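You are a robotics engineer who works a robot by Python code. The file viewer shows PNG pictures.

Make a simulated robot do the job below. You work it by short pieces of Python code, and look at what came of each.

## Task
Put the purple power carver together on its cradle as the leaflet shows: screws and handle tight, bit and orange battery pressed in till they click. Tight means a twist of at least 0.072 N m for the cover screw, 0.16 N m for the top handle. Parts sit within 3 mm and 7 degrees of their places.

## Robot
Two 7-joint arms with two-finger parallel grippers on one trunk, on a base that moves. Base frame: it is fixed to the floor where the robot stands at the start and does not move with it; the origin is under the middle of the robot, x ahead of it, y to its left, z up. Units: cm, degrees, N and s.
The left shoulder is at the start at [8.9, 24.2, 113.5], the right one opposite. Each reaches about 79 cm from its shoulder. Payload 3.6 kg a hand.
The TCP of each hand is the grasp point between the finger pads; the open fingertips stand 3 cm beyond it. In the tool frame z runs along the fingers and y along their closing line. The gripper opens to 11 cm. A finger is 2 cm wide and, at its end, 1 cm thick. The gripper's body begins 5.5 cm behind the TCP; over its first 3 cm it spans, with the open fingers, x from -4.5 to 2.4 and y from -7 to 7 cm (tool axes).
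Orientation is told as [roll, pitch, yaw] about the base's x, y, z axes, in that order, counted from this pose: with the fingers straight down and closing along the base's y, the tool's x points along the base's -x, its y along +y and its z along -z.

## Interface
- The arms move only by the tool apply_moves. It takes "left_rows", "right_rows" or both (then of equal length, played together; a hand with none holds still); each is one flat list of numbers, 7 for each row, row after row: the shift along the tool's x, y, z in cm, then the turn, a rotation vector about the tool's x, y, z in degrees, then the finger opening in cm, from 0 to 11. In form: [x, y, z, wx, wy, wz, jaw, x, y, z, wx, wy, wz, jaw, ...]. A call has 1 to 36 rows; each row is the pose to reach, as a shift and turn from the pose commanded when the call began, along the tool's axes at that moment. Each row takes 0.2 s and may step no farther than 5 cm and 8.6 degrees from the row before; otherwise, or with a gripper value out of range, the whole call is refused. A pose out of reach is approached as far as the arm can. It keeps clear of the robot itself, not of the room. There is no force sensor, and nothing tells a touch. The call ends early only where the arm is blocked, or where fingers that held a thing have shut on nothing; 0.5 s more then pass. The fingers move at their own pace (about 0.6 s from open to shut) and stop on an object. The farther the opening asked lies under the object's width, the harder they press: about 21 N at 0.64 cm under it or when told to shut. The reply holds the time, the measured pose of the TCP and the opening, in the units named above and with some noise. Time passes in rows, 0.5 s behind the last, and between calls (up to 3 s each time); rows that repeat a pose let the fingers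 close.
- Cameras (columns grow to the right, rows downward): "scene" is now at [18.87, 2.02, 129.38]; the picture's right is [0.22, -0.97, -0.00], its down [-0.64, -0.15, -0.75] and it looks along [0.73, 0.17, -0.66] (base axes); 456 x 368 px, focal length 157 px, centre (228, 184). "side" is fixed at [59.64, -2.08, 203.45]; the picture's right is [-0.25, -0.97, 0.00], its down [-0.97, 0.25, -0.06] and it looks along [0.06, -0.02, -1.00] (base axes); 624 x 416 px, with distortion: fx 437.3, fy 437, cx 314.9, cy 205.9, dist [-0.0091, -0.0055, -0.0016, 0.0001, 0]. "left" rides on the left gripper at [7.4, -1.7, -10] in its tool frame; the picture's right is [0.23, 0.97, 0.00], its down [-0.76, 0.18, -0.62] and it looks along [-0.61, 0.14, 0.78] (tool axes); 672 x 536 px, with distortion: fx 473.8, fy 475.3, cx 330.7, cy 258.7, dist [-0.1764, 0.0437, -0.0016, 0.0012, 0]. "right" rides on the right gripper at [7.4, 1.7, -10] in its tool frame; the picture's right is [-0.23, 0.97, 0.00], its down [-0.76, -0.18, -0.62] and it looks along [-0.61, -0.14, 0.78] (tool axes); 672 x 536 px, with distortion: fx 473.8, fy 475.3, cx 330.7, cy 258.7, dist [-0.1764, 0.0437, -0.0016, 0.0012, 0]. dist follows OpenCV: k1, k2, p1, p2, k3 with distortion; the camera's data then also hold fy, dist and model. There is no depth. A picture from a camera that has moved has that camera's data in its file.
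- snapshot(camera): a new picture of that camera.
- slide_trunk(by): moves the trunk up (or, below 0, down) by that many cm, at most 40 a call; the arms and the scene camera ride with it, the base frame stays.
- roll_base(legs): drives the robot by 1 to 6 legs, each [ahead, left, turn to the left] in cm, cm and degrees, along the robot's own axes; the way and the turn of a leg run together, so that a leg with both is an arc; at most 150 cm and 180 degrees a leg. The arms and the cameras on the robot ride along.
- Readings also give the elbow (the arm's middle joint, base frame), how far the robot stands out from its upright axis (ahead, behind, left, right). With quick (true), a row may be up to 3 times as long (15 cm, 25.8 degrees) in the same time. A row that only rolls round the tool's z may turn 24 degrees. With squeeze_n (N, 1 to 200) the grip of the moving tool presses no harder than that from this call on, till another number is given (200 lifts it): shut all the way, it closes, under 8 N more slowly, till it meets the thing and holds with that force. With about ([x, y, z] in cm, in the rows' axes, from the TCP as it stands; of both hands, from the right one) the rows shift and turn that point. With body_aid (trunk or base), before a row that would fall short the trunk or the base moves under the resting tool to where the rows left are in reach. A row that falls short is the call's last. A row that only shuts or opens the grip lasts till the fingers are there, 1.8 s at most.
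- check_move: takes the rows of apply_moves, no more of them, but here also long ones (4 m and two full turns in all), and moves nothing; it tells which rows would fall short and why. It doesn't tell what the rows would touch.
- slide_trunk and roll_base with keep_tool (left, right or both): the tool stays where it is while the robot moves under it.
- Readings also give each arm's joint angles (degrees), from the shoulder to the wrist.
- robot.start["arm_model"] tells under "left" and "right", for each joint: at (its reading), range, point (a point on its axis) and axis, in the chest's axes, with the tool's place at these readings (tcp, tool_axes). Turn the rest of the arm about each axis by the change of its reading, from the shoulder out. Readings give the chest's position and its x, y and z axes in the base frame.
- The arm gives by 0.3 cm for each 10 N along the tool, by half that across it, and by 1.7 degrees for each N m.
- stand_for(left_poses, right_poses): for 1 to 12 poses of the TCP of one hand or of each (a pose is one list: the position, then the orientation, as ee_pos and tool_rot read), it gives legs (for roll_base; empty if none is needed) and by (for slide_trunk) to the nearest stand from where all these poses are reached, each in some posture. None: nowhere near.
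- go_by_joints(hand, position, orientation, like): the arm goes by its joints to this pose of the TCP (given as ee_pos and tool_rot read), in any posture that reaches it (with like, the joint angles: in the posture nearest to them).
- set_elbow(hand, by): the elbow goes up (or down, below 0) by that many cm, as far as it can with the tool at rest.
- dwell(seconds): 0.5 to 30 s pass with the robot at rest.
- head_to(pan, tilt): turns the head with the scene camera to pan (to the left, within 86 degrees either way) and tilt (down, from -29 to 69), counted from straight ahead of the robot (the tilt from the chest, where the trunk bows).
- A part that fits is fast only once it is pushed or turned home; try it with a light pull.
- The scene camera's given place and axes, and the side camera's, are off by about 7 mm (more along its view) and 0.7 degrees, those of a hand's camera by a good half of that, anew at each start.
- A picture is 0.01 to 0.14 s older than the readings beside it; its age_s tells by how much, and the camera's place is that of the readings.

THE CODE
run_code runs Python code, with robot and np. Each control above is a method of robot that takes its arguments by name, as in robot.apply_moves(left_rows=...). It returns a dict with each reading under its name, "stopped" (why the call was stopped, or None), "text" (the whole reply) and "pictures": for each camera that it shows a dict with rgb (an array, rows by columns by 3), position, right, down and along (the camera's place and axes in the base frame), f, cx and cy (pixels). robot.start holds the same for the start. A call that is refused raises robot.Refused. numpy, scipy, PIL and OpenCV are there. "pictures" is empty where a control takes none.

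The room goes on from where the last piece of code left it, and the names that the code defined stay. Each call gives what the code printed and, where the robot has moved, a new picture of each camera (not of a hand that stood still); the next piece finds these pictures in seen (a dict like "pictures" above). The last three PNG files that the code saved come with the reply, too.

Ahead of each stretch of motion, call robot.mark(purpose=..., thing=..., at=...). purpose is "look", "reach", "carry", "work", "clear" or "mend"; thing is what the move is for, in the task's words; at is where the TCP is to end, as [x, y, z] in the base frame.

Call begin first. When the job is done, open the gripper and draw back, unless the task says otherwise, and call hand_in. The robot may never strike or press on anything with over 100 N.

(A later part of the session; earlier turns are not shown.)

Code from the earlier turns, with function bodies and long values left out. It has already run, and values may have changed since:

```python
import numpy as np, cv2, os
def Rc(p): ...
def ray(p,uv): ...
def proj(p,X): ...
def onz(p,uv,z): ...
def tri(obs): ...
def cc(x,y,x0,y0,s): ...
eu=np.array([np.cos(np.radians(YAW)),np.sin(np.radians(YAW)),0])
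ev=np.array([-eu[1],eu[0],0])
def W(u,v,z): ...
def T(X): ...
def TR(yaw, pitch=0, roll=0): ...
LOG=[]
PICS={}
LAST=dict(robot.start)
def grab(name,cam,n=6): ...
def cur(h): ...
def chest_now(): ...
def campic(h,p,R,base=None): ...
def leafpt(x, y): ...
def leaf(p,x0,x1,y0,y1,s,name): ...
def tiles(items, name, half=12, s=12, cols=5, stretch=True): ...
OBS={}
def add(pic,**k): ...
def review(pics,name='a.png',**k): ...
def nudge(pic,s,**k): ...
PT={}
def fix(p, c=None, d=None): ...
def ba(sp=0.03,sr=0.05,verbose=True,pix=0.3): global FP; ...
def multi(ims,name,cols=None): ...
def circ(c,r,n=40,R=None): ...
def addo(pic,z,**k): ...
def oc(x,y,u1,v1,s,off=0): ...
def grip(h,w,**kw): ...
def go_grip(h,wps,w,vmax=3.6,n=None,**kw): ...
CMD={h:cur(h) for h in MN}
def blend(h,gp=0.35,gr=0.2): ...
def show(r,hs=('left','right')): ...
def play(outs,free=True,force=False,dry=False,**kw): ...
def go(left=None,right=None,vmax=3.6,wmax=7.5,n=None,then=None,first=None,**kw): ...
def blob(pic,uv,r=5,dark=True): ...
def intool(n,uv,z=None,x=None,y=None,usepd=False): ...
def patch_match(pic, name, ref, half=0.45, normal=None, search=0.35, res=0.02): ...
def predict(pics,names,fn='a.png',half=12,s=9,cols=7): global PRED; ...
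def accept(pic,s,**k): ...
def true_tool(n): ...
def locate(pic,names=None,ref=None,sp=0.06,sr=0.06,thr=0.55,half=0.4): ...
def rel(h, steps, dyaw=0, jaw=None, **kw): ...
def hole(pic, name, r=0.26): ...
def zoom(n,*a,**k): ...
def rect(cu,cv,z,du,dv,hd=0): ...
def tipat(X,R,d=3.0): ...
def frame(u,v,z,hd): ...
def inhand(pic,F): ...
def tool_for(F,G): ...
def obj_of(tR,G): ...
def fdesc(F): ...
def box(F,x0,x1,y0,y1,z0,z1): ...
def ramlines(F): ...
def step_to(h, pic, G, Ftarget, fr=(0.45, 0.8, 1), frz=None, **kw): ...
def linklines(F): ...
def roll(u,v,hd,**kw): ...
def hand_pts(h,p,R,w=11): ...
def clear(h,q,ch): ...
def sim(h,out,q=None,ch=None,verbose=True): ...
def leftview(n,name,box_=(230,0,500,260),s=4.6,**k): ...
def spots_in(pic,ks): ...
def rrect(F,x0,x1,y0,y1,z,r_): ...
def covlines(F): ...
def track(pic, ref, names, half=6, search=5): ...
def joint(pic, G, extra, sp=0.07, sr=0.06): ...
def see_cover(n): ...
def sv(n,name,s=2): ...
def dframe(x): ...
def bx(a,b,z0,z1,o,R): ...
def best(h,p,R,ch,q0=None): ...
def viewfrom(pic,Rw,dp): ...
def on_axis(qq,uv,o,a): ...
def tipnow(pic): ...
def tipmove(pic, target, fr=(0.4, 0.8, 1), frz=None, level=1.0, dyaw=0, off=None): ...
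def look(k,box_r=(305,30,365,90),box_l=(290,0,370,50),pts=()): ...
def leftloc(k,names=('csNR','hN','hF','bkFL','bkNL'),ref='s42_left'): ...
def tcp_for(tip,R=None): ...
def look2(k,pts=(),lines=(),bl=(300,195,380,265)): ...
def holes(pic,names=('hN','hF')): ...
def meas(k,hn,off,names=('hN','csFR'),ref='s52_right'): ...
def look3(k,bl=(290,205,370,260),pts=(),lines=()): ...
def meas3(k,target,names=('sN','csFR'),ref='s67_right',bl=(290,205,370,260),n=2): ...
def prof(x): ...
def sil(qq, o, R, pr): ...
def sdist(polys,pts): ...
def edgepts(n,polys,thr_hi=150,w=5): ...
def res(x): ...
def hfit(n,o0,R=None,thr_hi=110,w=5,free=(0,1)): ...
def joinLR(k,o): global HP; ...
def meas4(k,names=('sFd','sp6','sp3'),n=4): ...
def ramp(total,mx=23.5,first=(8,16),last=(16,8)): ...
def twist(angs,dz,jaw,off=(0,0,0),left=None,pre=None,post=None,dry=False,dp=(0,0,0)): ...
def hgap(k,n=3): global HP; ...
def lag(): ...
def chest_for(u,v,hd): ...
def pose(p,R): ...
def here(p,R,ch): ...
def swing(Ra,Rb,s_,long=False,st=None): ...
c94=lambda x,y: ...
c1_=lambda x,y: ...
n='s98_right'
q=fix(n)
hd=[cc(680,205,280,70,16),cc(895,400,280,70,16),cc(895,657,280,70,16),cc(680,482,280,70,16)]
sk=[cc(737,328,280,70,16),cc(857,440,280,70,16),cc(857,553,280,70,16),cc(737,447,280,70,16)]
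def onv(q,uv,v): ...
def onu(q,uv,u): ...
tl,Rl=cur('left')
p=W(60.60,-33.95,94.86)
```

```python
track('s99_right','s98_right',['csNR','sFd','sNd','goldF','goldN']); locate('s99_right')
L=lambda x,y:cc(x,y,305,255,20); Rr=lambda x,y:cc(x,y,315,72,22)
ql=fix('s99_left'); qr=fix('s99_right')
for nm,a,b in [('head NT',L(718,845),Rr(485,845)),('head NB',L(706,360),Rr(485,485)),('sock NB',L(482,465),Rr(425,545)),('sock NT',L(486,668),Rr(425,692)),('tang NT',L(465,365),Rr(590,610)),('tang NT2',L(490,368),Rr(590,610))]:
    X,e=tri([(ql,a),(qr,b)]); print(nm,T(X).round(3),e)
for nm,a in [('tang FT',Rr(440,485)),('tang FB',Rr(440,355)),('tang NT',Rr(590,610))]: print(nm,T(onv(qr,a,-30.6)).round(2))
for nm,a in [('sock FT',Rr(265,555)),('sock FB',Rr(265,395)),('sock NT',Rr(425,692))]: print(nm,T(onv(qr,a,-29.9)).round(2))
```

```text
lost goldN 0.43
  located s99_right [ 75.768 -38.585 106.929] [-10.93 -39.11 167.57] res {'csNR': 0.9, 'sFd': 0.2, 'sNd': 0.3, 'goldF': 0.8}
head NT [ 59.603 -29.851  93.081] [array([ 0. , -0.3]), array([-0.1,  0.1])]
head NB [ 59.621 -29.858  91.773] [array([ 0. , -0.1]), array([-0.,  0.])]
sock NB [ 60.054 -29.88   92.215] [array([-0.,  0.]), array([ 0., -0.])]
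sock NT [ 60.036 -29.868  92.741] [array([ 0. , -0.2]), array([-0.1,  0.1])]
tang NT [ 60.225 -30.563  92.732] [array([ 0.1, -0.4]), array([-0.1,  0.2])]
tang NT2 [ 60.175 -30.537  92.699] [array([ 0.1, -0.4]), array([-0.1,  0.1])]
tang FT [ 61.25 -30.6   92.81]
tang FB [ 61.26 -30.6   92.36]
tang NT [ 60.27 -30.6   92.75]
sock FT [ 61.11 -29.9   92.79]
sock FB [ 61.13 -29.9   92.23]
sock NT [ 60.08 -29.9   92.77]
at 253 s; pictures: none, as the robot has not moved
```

```python
rel('left',[(-0.07,0.25,-0.02),(-0.12,0.5,-0.04)])
grab('s100_left','left',16); grab('s100_right','right',16)
zoom('s100_left',(305,250,355,300),20,'a.png',gain=2.0,gamma=0.7)
zoom('s100_right',(315,72,365,117),22,'b.png',gain=1.0,gamma=0.6)
```

```text
t 254.0 stopped: None chest [ 30.2 -32.4 125.9]
  left w 1.29 q [  79.    4.  -96.  102. -141.  105.  -32.] elb [ 59.  -5. 117.]
   {"left joints allow a turn about the tool's z of": [160.0, -220.0]}
  meas left [ 60.58 -33.45  94.82] [-0.01  0.01 89.43] meas-cmd [ 0.1  0.  -0. ] [-0.01 -0.01 -0.27]
at 254 s; pictures: scene, left, side, a.png, b.png
```

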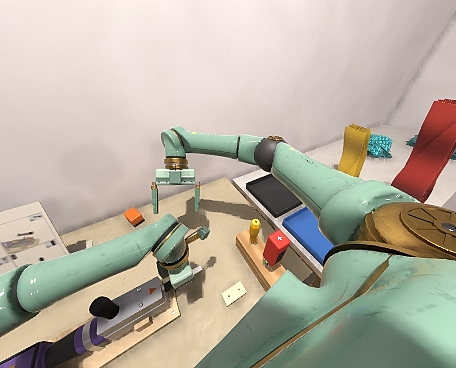

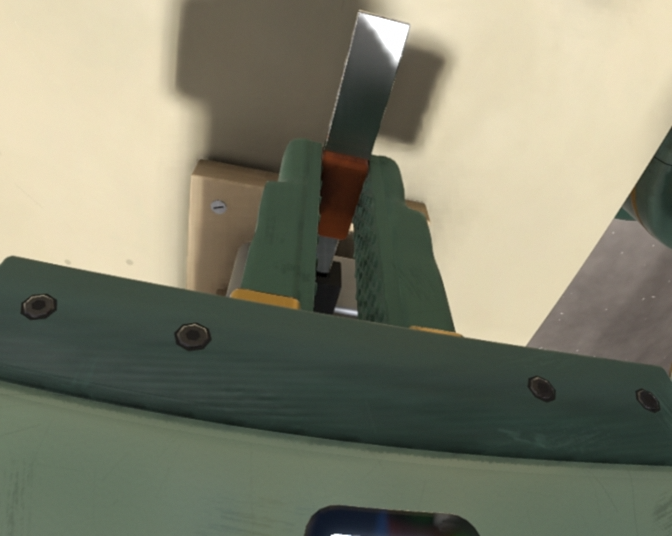

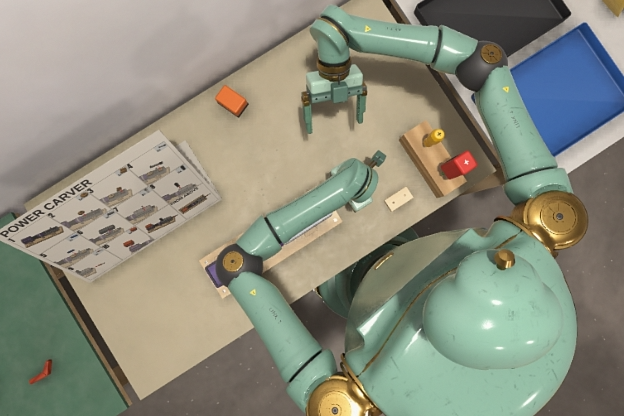

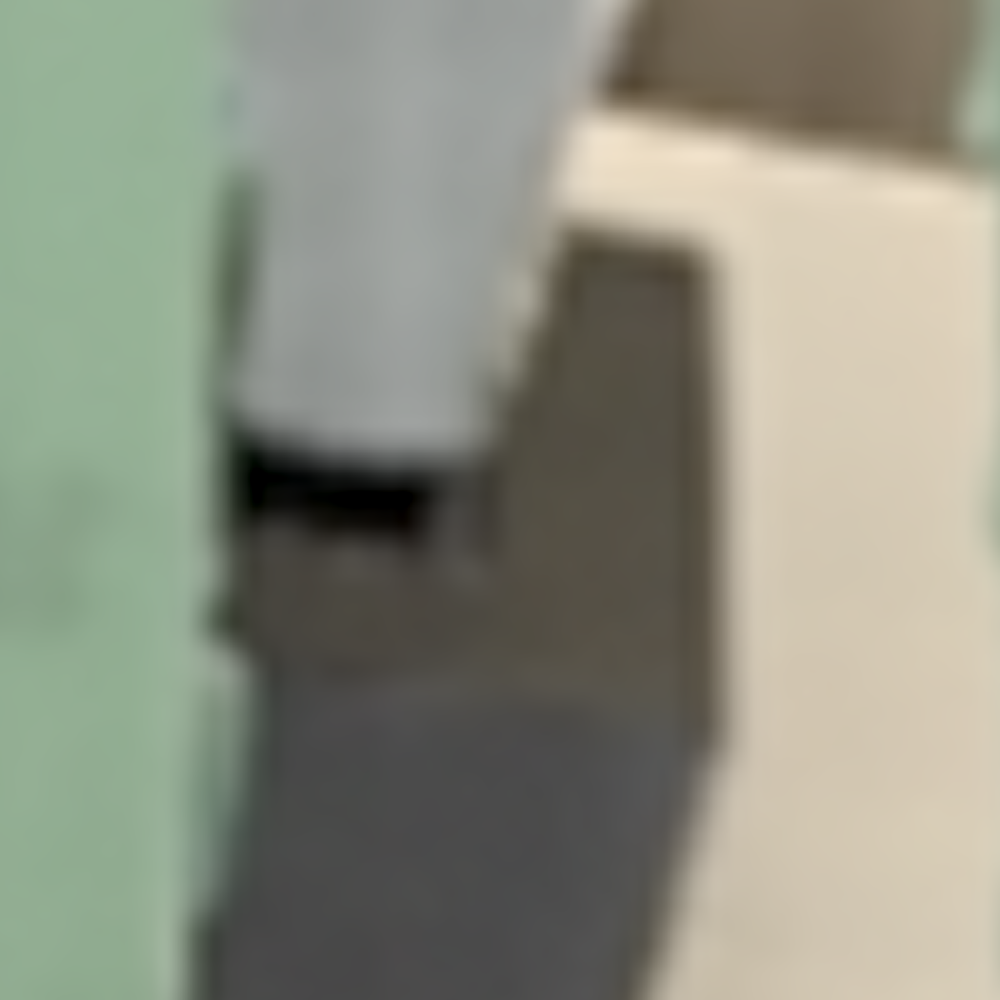

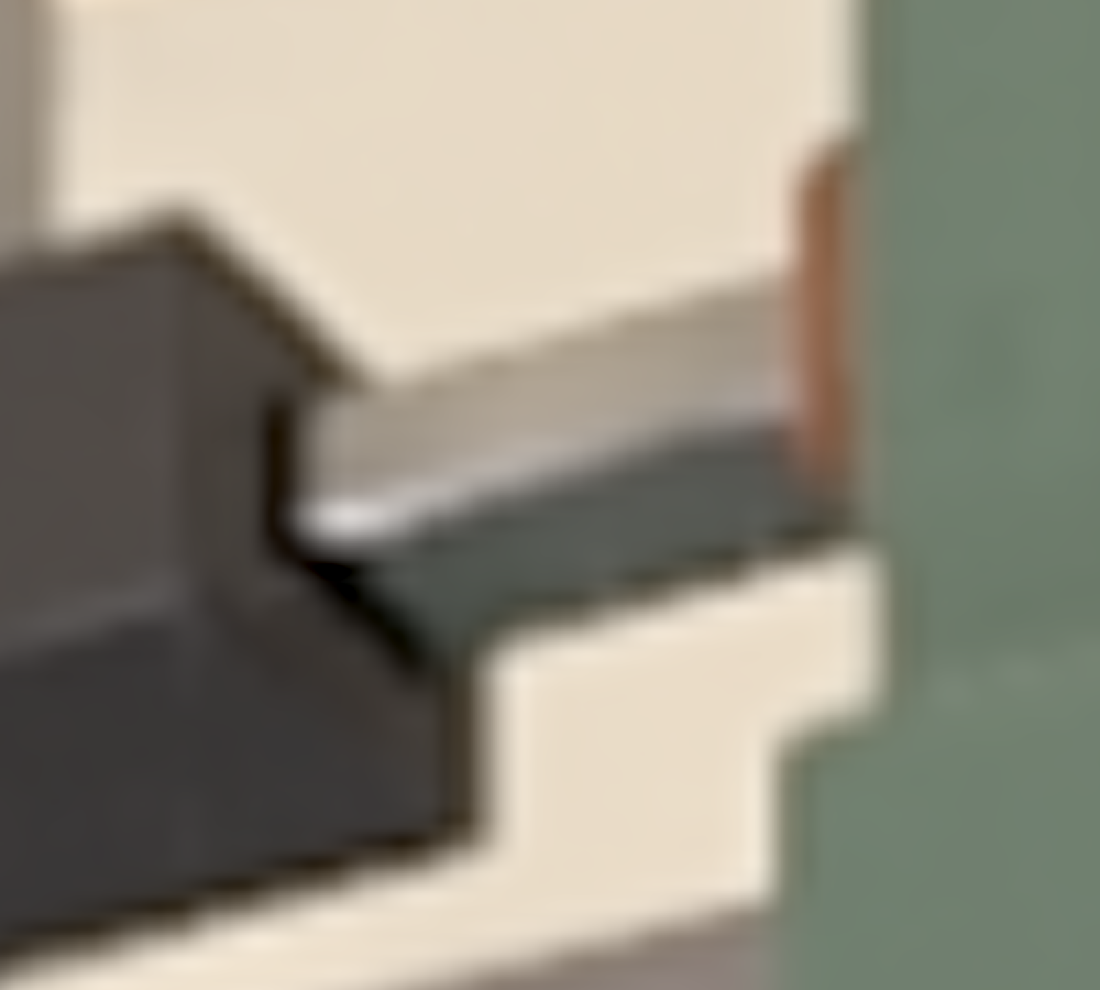

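```python
track('s100_right','s98_right',['csNR','sFd','sNd','goldF']); locate('s100_right')
L=lambda x,y:cc(x,y,305,250,20)
ql=fix('s100_left'); qr=fix('s100_right')
for nm,a,b in [('head NT',L(730,745),Rr(485,845)),('head NB',L(718,248),Rr(485,485)),('sock NT',L(497,555),Rr(425,692)),('tang NT',L(465,465),Rr(455,655)),('tang NT2',L(490,468),Rr(455,655))]:
    X,e=tri([(ql,a),(qr,b)]); print(nm,T(X).round(3),e)
for nm,a in [('tang FT',Rr(300,535)),('tang FB',Rr(303,403)),('tang NT',Rr(455,655))]: print(nm,T(onv(qr,a,-30.03)).round(2))
for nm,a in [('sock FT',Rr(265,555)),('sock FB',Rr(265,395)),('sock NT',Rr(425,692))]: print(nm,T(onv(qr,a,-29.87)).round(2))
```

```text
located s100_right [ 75.776 -38.584 106.937] [-10.94 -39.11 167.57] res {'csNR': 0.8, 'sFd': 0.2, 'sNd': 0.3, 'goldF': 1.0}
head NT [ 59.633 -29.871  93.088] [array([-0.1,  0.3]), array([ 0.1, -0.1])]
head NB [ 59.653 -29.889  91.776] [array([-0.1,  0.7]), array([ 0.3, -0.3])]
sock NT [ 60.059 -29.892  92.737] [array([-0.1,  0.6]), array([ 0.2, -0.2])]
tang NT [ 60.151 -30.05   92.695] [array([-0.1,  0.6]), array([ 0.2, -0.2])]
tang NT2 [ 60.101 -30.024  92.662] [array([-0.1,  0.6]), array([ 0.2, -0.2])]
tang FT [ 61.14 -30.03  92.77]
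tang FB [ 61.13 -30.03  92.3 ]
tang NT [ 60.14 -30.03  92.7 ]
sock FT [ 61.08 -29.87  92.77]
sock FB [ 61.1  -29.87  92.21]
sock NT [ 60.05 -29.87  92.75]
at 254 s; pictures: none, as the robot has not moved
```

```python
p=CMD['left'][0]+W(-0.02,1.9,0)
robot.mark(purpose='work',thing='bit',at=list(map(float,p)))
rel('left',[(-0.03,0.2,0),(-0.03,0.4,0),(-0.03,0.65,0),(-0.03,0.9,0)])
def look(k):
    grab('s%d_left'%k,'left',10); grab('s%d_right'%k,'right',10)
    zoom('s%d_left'%k,(270,0,430,330),4,'a.png',gain=1.6,gamma=0.7)
    zoom('s%d_right'%k,(280,45,460,135),8,'b.png',gain=1.0,gamma=0.6)
look(101)
```

```text
t 255.1 stopped: None chest [ 30.2 -32.4 125.9]
  left w 1.29 q [  79.    6.  -96.  104. -141.  105.  -32.] elb [ 58.  -4. 116.]
   {"left joints allow a turn about the tool's z of": [160.0, -220.0]}
  meas left [ 60.43 -32.67  94.9 ] [-0.17  0.01 89.36] meas-cmd [-0.02 -0.12  0.08] [-0.01 -0.17 -0.34]
at 255 s; pictures: scene, left, side, a.png, b.png
```

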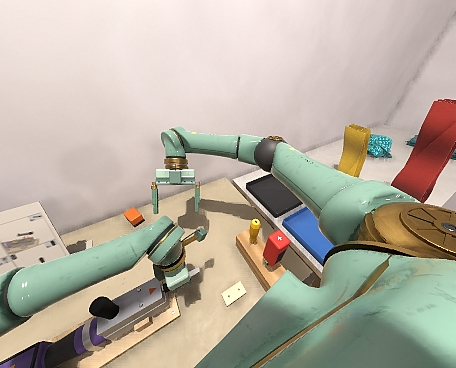

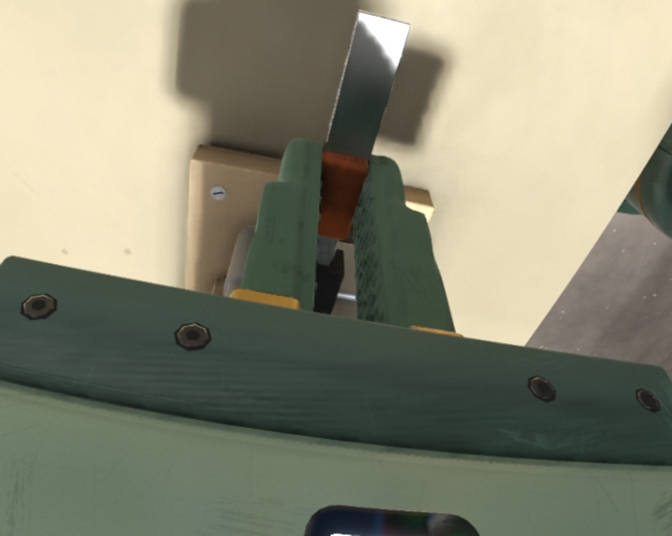

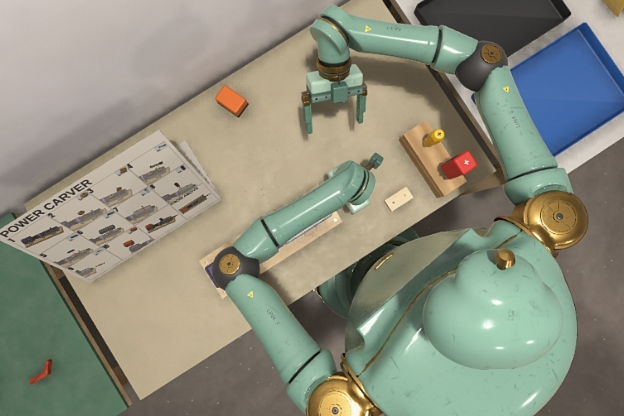

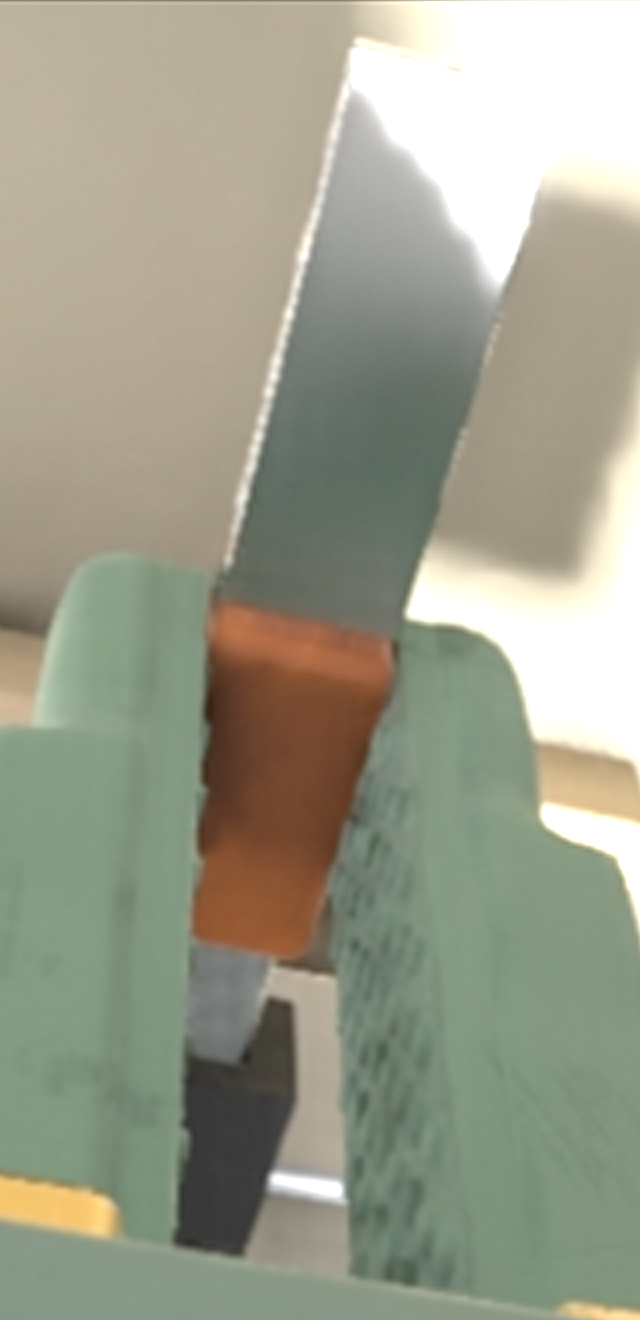

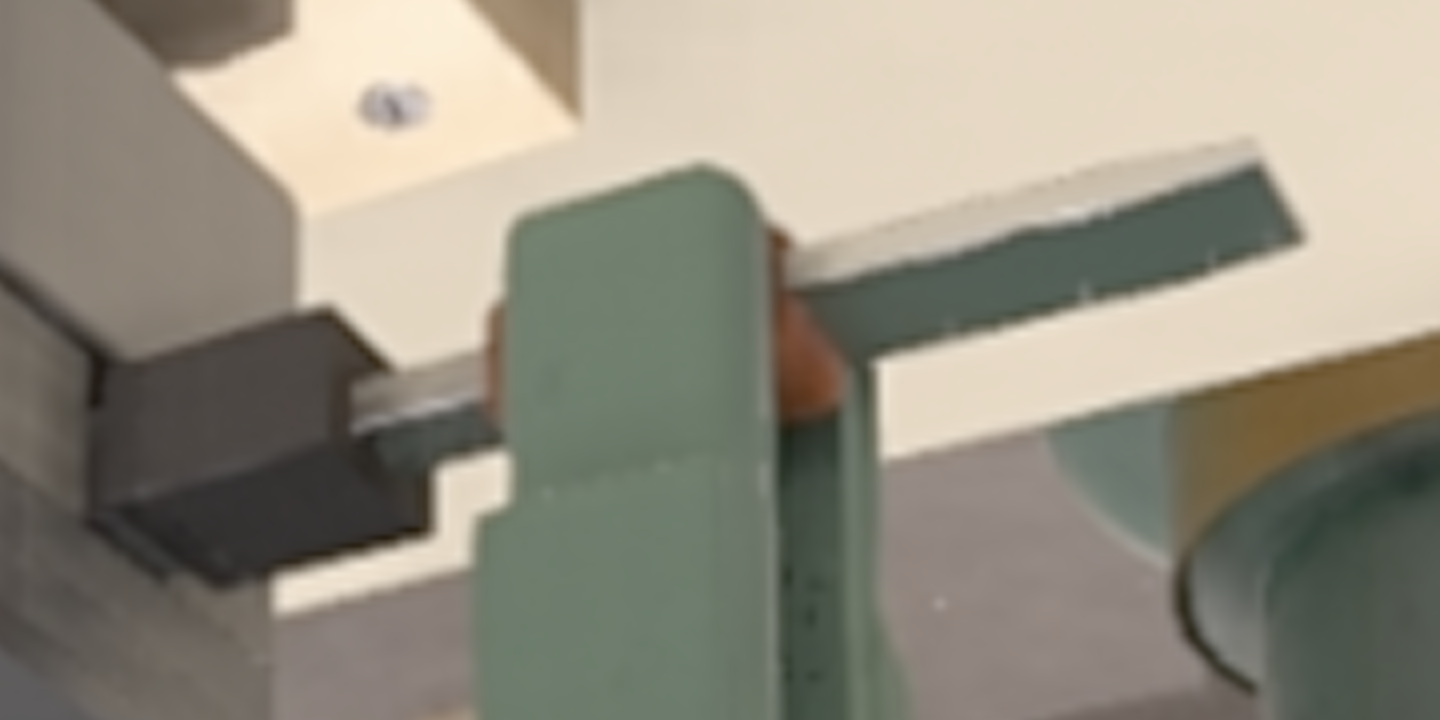

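```python
rel('left',[(0.02,0.25,0),(0.03,0.5,0),(0.03,0.75,0),(0.03,1.0,0),(0.03,1.2,0)])
look(102)
```

```text
t 256.4 stopped: None chest [ 30.2 -32.5 125.8]
  left w 1.29 q [  79.    8.  -96.  105. -141.  104.  -32.] elb [ 58.  -3. 116.]
   {"left joints allow a turn about the tool's z of": [160.0, -220.0]}
  meas left [ 60.59 -31.82  94.96] [-0.07  0.54 89.3 ] meas-cmd [ 0.11 -0.47  0.14] [-0.54 -0.06 -0.4 ]
at 256 s; pictures: scene, left, side, a.png, b.png
```

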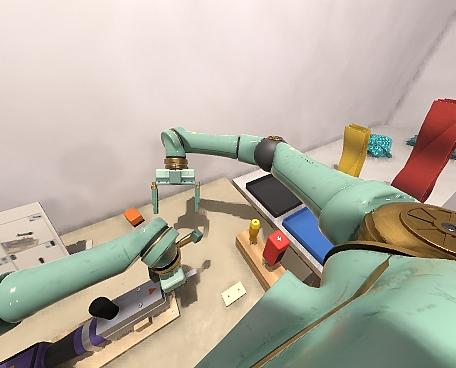

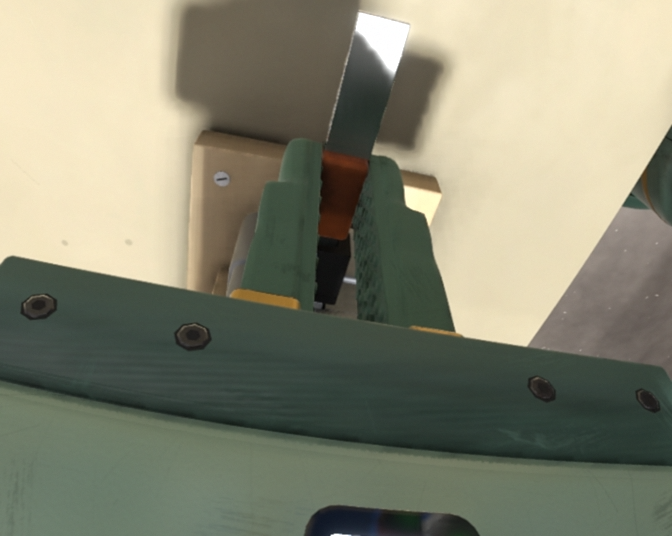

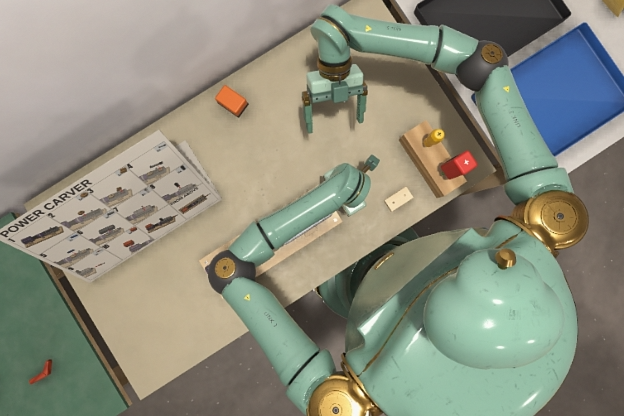

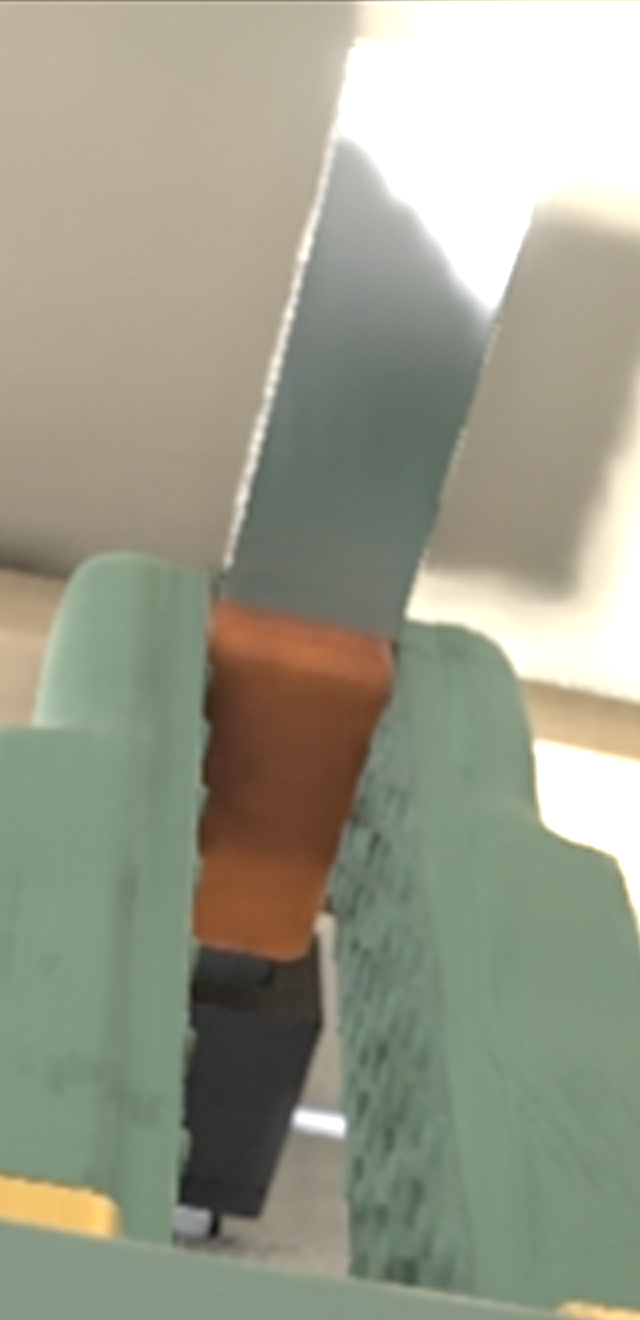

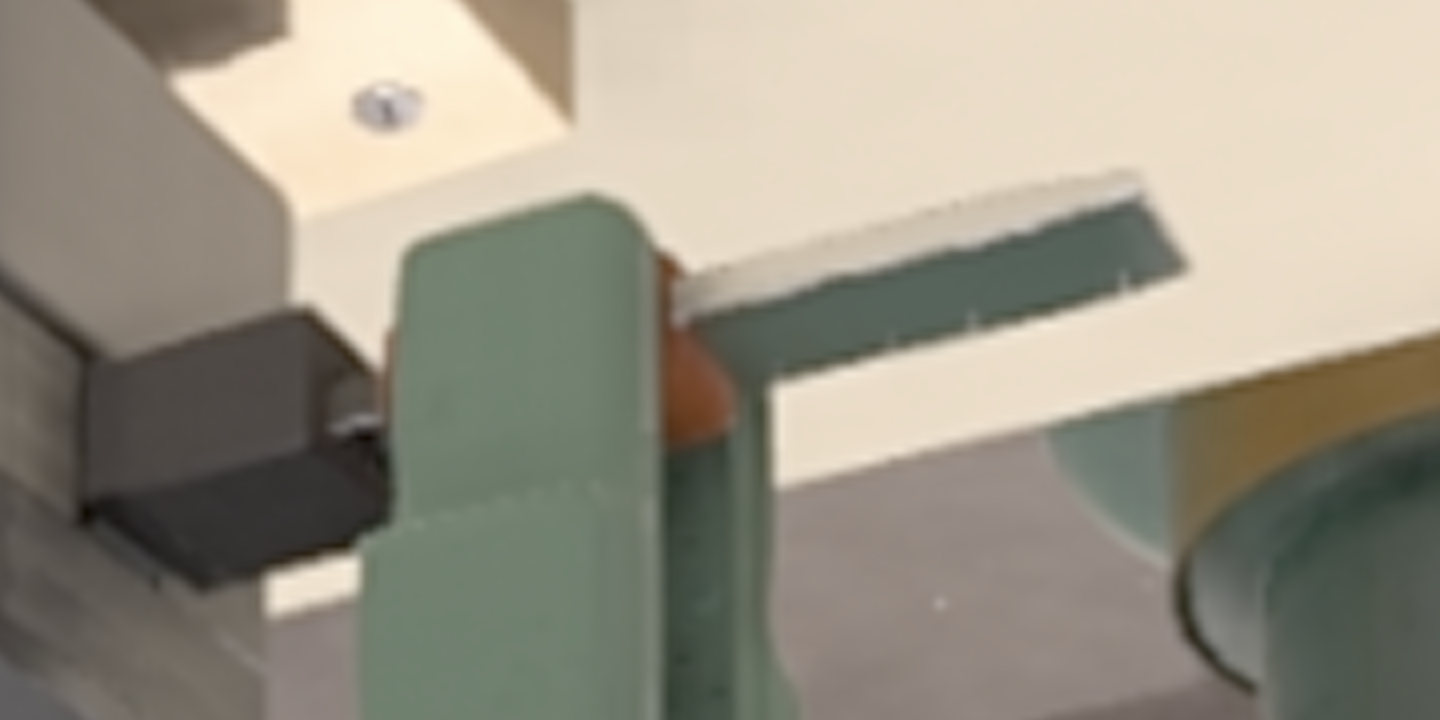

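```python
add('s98_right',h1=cc(1268,81,0,0,2.4),h2=cc(1379,56,0,0,2.4),hFB=(322.0,82.3),tri_=(271,148),crn=(351.5,60))
for k in (101,102):
    n='s%d_right'%k; names=['csNR','sFd','sNd','goldF','h1','h2','hFB','tri_','crn']; track(n,'s98_right',names)
    print(k,{m:(OBS[(n,m)]-OBS[('s98_right',m)]).round(2).tolist() for m in names if (n,m) in OBS})
print([ (l['t'],T(l['chest position']).round(2)) for l in LOG[-5:]])
print([k for k in PICS if int(''.join(c for c in k.split('_')[0] if c.isdigit()) or 0)<8])
print([k for k in LAST.keys()])
import os; print([f for f in os.listdir('.') if f.endswith('.png')])
```

```text
lost tri_ 0.49
101 {'csNR': [0.75, -0.75], 'sFd': [0.38, -1.0], 'sNd': [0.63, -0.62], 'goldF': [0.38, -0.88], 'h1': [1.0, -0.75], 'h2': [1.12, -0.88], 'hFB': [-1.25, 0.62], 'crn': [0.75, -0.88]}
  lost tri_ 0.47
102 {'csNR': [-0.12, -0.5], 'sFd': [-0.25, -0.88], 'sNd': [-0.12, -0.62], 'goldF': [0.75, -0.88], 'h1': [0.0, -0.38], 'h2': [0.12, -0.5], 'hFB': [-4.0, 0.62], 'crn': [-0.12, -0.62]}
[(250.6, array([ 30.33, -32.51, 125.67])), (253.3, array([ 30.24, -32.4 , 125.87])), (254.0, array([ 30.24, -32.39, 125.87])), (255.1, array([ 30.25, -32.41, 125.87])), (256.4, array([ 30.18, -32.55, 125.82]))]
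['s0_side', 's0_scene', 's0_left', 's0_right', 's1_left', 's1_right', 's1_scene', 's1_side', 's2_left', 's2_right', 's2_side', 's2_scene', 's3_left', 's3_right', 's4_right', 's5_right', 's6_right', 's7_right']
['stopped', 'text', 't', 'left_ee_pos', 'left_tool_rot', 'left_width', 'left_joint angles', 'left_elbow', 'right_ee_pos', 'right_tool_rot', 'right_width', 'right_joint angles', 'right_elbow', 'trunk travel left (down, up)', 'robot x, y, heading', 'stands out', 'chest position', 'chest axes', 'head pan, tilt', 'pictures', 'arm_model', "left joints allow a turn about the tool's z of", "right joints allow a turn about the tool's z of", 'stopped in row 8 (right hand)', 'stopped in row 5 (right hand)']
['a.png', 'c.png', 'b.png']
at 256 s; pictures: none, as the robot has not moved
```

```python
sv('s2_left','a.png',2); sv('s3_left','b.png',2); sv('s1_left','c.png',2)
```

```text
at 256 s; pictures: a.png, b.png, c.png
```

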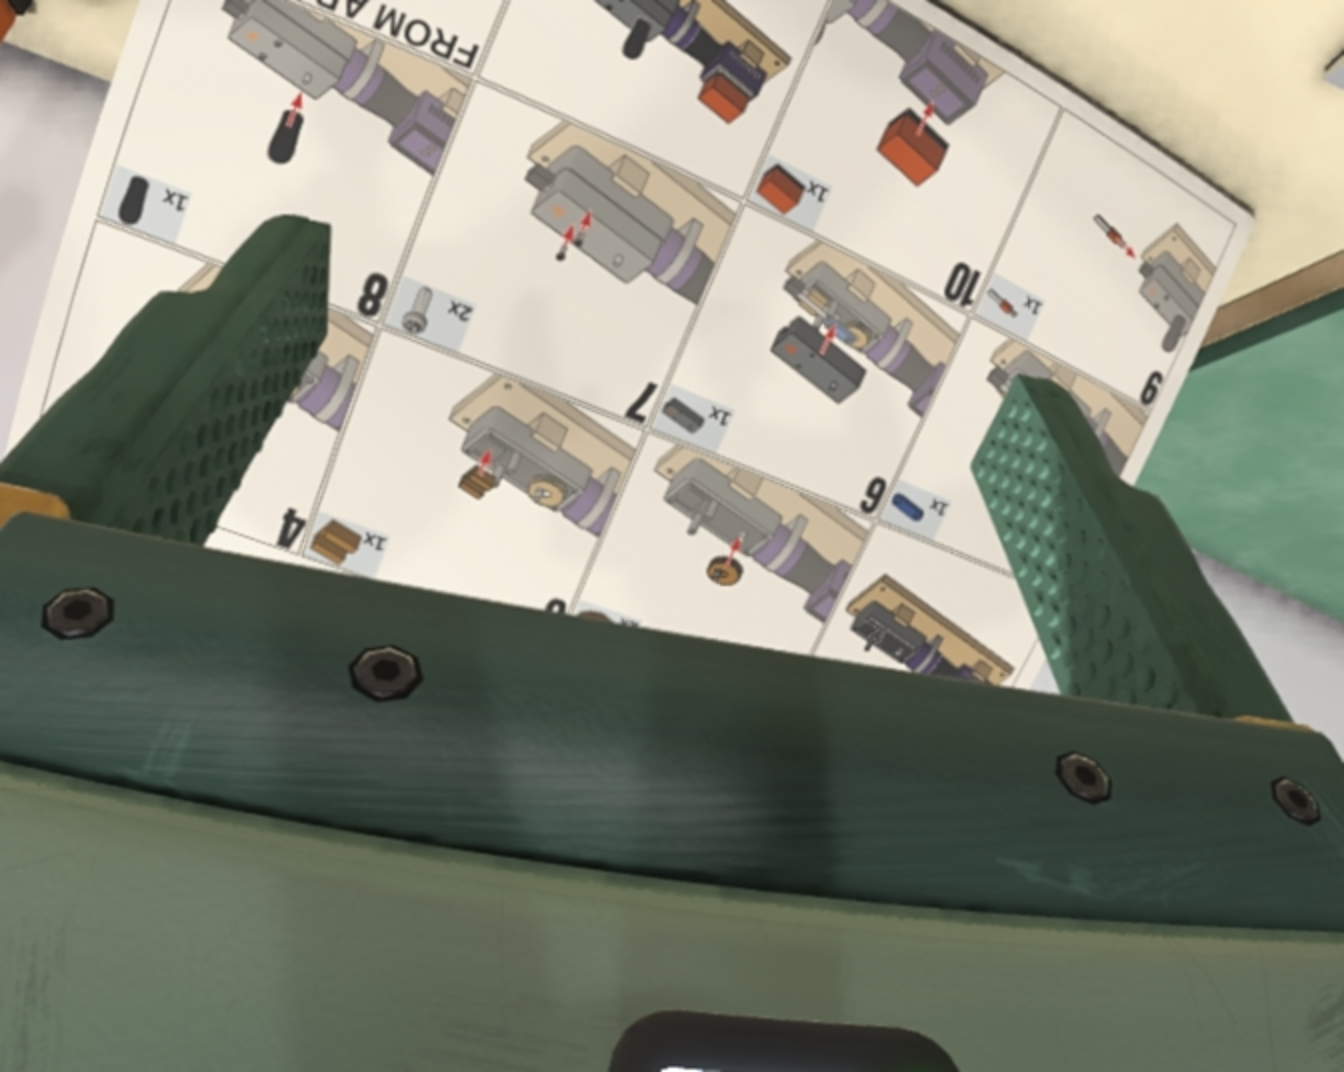

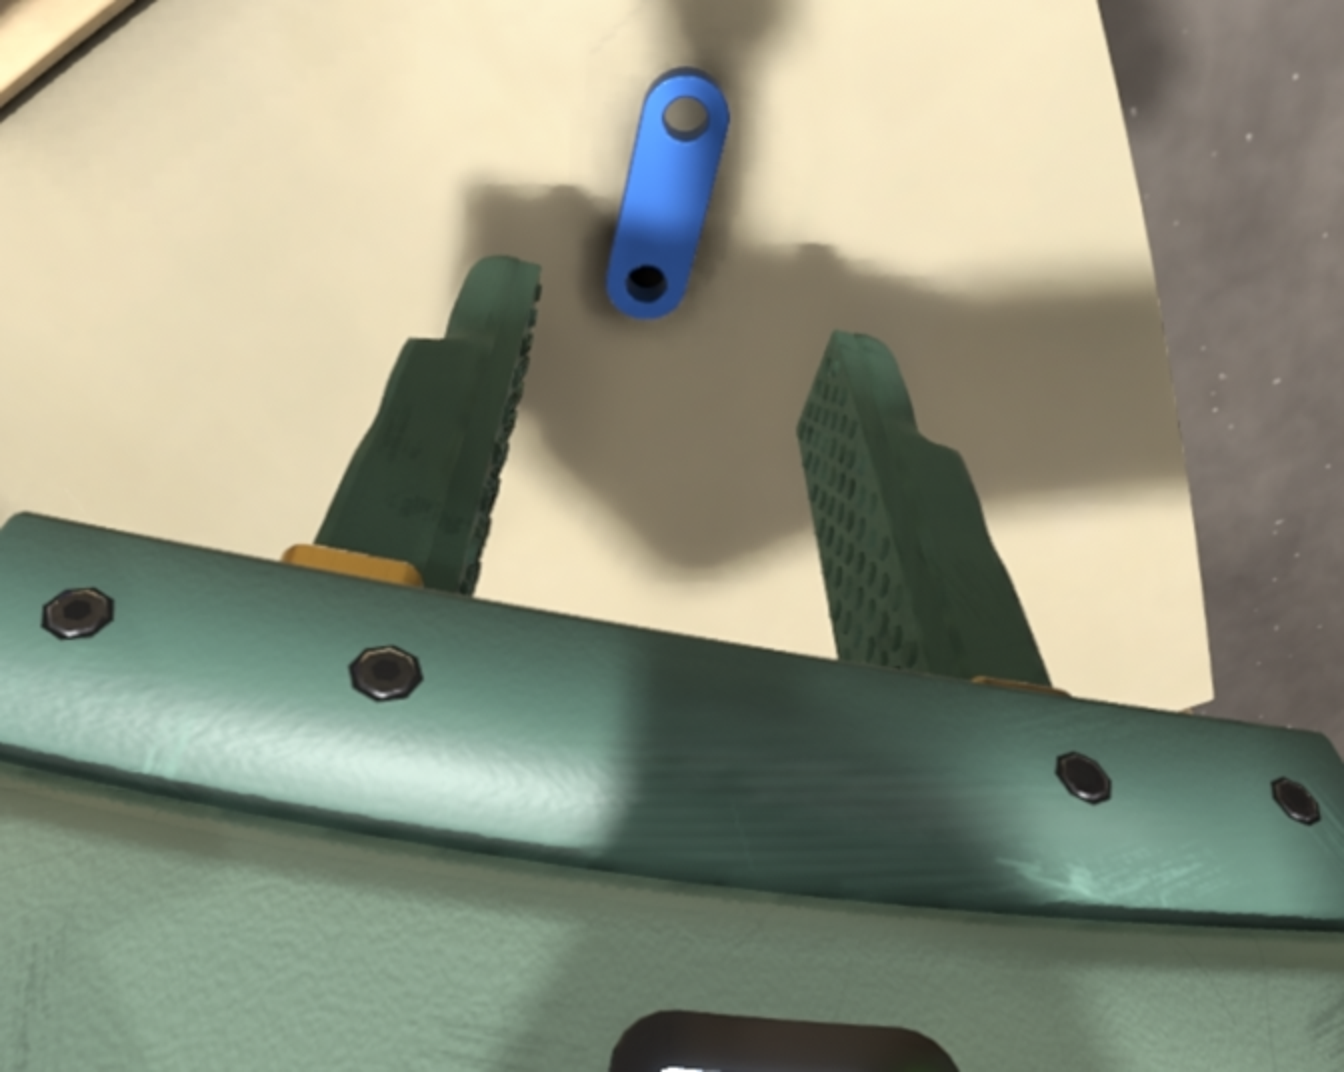

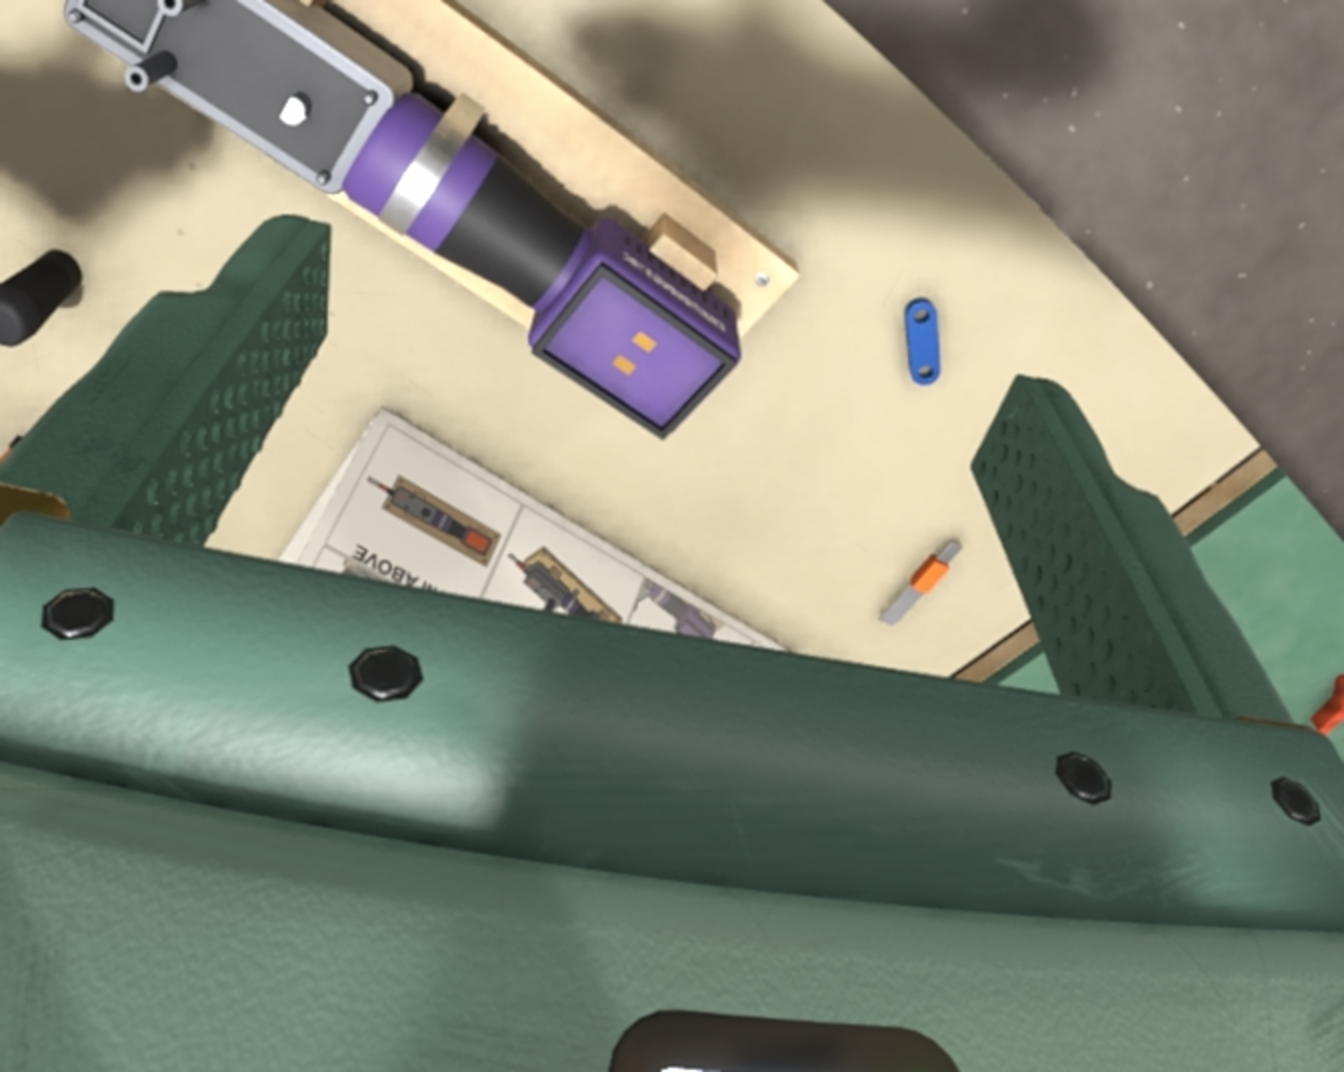

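```python
X=onz(fix('s1_left'),(193,243),88.0); print(T(X))
res=[]
for k,p_ in PICS.items():
    if p_['cam'] in('left','right'):
        q=fix(k); c=Rc(q)@(X-q['position'])
        if c[2]>3 and abs(c[0]/c[2])<0.8 and abs(c[1]/c[2])<0.65:
            uv=proj(q,X)
            if 5<uv[0]<667 and 5<uv[1]<380: res.append((round(np.linalg.norm(c),1),k,uv.round()))
print(sorted(res,key=lambda a:a[0])[:12])
zoom('s1_left',(178,232,218,262),25,'a.png',gain=1.1)
zoom('s1_left',(248,268,288,298),25,'b.png',gain=1.1)
zoom('s102_left',(305,220,365,280),16,'c.png',gain=3,gamma=0.7)
```

```text
[79.945 -1.962 88.   ]
[(np.float64(38.3), 's93_right', array([195., 359.])), (np.float64(38.4), 's87_right', array([175., 353.])), (np.float64(38.5), 's89_right', array([198., 365.])), (np.float64(38.5), 's90_right', array([197., 366.])), (np.float64(39.4), 's85_right', array([352., 377.])), (np.float64(39.7), 's84_right', array([352., 370.])), (np.float64(40.2), 's83_right', array([350., 367.])), (np.float64(48.2), 's1_right', array([570., 237.])), (np.float64(53.9), 's97_left', array([ 82., 349.])), (np.float64(53.9), 's98_left', array([ 82., 349.])), (np.float64(59.8), 's1_left', array([193., 243.])), (np.float64(70.3), 's0_left', array([310., 348.]))]
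at 256 s; pictures: a.png, b.png, c.png
```

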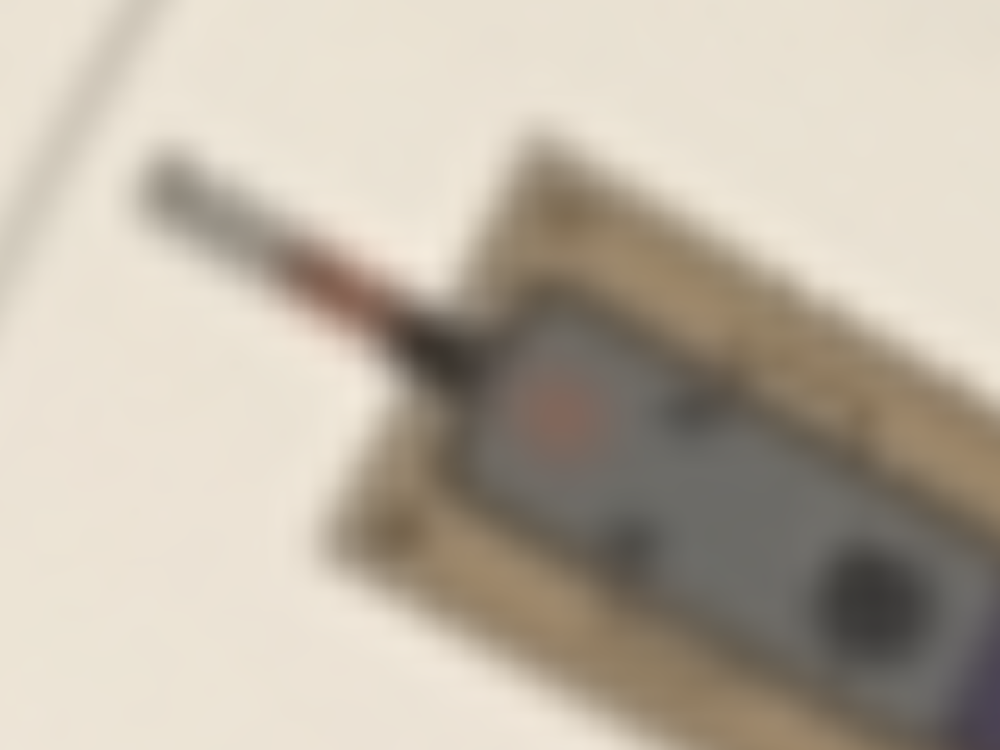

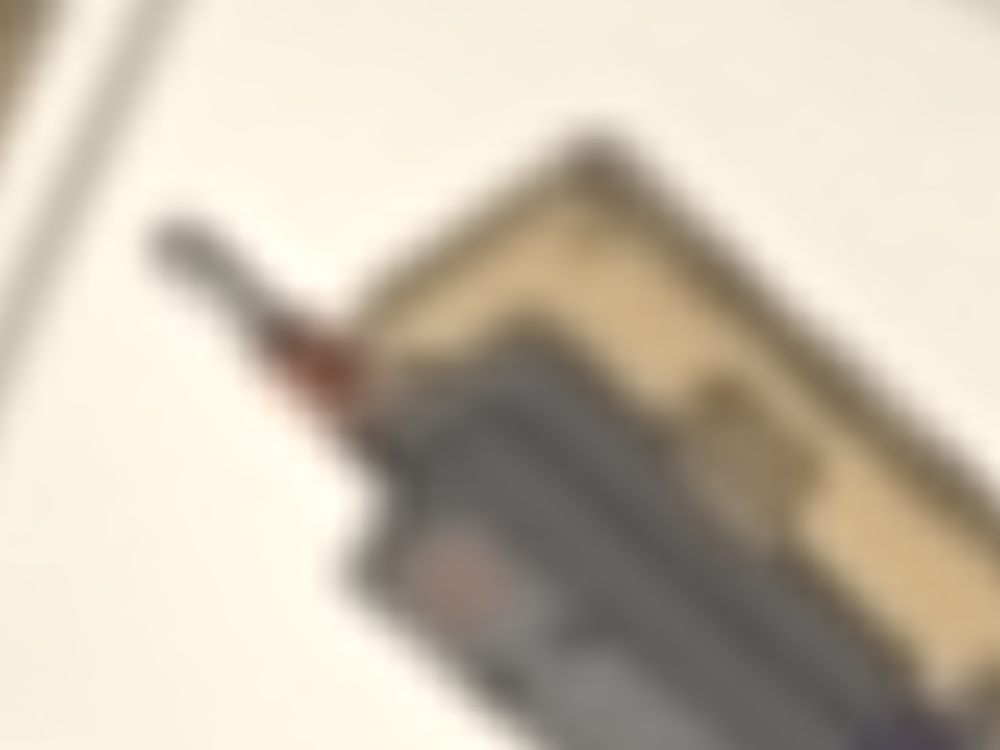

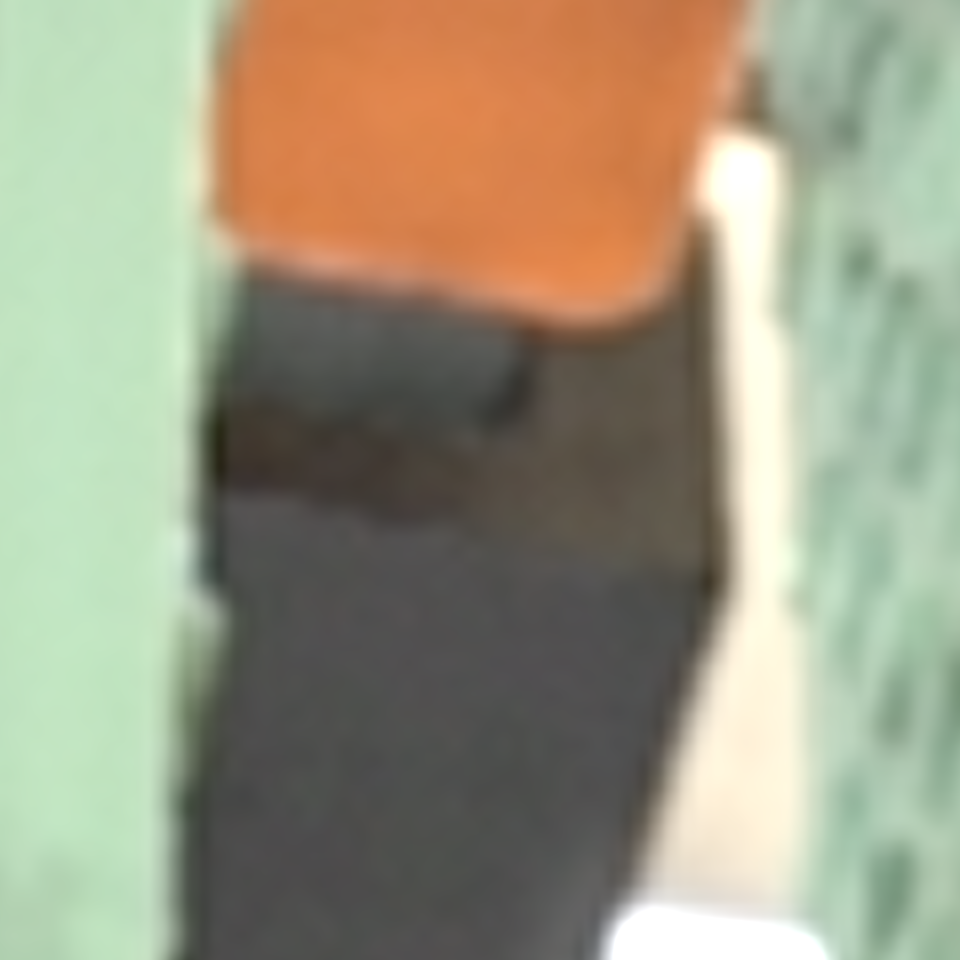

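```python
zoom('s100_right',(280,45,480,135),7,'a.png',gain=1.0,gamma=0.6)
add('s102_right',btN=cc(1190,268,280,45,8),btF=cc(1143,197,280,45,8),brN=cc(772,382,280,45,8))
def track2(pic,ref,name,guess,half=5,search=5):
    A=np.log(np.asarray(PICS[ref]['rgb'],np.float32).mean(2)+15);B=np.log(np.asarray(PICS[pic]['rgb'],np.float32).mean(2)+15); k=8
    def pat(I,c,h):
        g=np.arange(-h*k,h*k+1)/k; mx,my=np.meshgrid(g+c[0],g+c[1]); return cv2.remap(I,mx.astype(np.float32),my.astype(np.float32),cv2.INTER_CUBIC,borderMode=cv2.BORDER_REPLICATE)
    c=OBS[(ref,name)]; m=cv2.matchTemplate(pat(B,c+guess,half+search),pat(A,c,half),cv2.TM_CCOEFF_NORMED); j,i=np.unravel_index(m.argmax(),m.shape)
    OBS[(pic,name)]=c+guess+np.array([i,j])/k-search; return OBS[(pic,name)],m.max()
PT['h1']=onz(fix('s98_right'),OBS[('s98_right','h1')],85.29); PT['h2']=onz(fix('s98_right'),OBS[('s98_right','h2')],85.29)
for k,g in((100,(26,-7)),(101,(14,-4)),(102,(0,0))):
    n='s%d_right'%k; track(n,'s98_right',['csNR','sFd','sNd','goldF','h1','h2','hFB']); locate(n)
    uv,c=track2(n,'s102_right','btN',np.array(g,float)); print(k,'blade tip',T(onu(fix(n),uv,59.95)).round(2),round(c,2),'head FB',T(onu(fix(n),OBS[(n,'hFB')],61.58)).round(2))
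print(intool('s102_left',cc(730,585,305,220,16),z=1.8),intool('s102_left',cc(600,330,305,220,16),z=1.8))
print(intool('s100_left',cc(730,745,305,250,20),z=1.75))
print(intool('s102_left',cc(480,440,305,220,16),z=2.15))
for k in (98,100,101,102):
    n='s%d_left'%k
    if k==98: add(n,tipL=(359,10),tipR=(409,24),colR=(346,237),colB=(368,161))
    else: track(n,'s98_left',['tipL','tipR','colR','colB'],half=5); print(k,{m:(OBS[(n,m)]-OBS[('s98_left',m)]).round(2).tolist() for m in ['tipL','tipR','colR','colB'] if (n,m) in OBS})
```

```text
located s100_right [ 75.798 -38.61  106.938] [-11.03 -39.08 167.66] res {'csNR': 0.6, 'sFd': 0.3, 'sNd': 0.4, 'goldF': 0.7, 'h1': 0.2, 'h2': 0.1}
100 blade tip [ 59.95 -38.57  92.5 ] 0.99 head FB [ 61.58 -29.87  91.8 ]
  located s101_right [ 75.808 -38.635 106.934] [-11.03 -39.09 167.65] res {'csNR': 0.6, 'sFd': 0.3, 'sNd': 0.3, 'goldF': 0.8, 'h1': 0.1, 'h2': 0.0}
101 blade tip [ 59.95 -37.79  92.6 ] 0.99 head FB [ 61.58 -29.7   91.87]
  located s102_right [ 75.824 -38.776 106.945] [-11.13 -39.09 167.62] res {'csNR': 0.7, 'sFd': 0.3, 'sNd': 0.2, 'goldF': 0.7, 'h1': 0.1, 'h2': 0.0}
102 blade tip [ 59.95 -36.89  92.6 ] 1.0 head FB [ 61.58 -29.56  91.8 ]
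[-2.219  0.962  1.8  ] [-1.646  0.542  1.8  ]
[-3.572  0.985  1.75 ]
[-2.234  0.433  2.15 ]
  lost colR 0.56
100 {'tipL': [0.88, 0.0], 'tipR': [0.12, 0.0], 'colB': [0.0, 0.0]}
101 {'tipL': [1.38, 3.25], 'tipR': [0.25, 0.0], 'colR': [-1.75, -5.0], 'colB': [0.0, -0.12]}
  lost colR 0.52
102 {'tipL': [1.0, 3.0], 'tipR': [0.38, 0.0], 'colB': [0.0, -0.12]}
at 256 s; pictures: a.png
```

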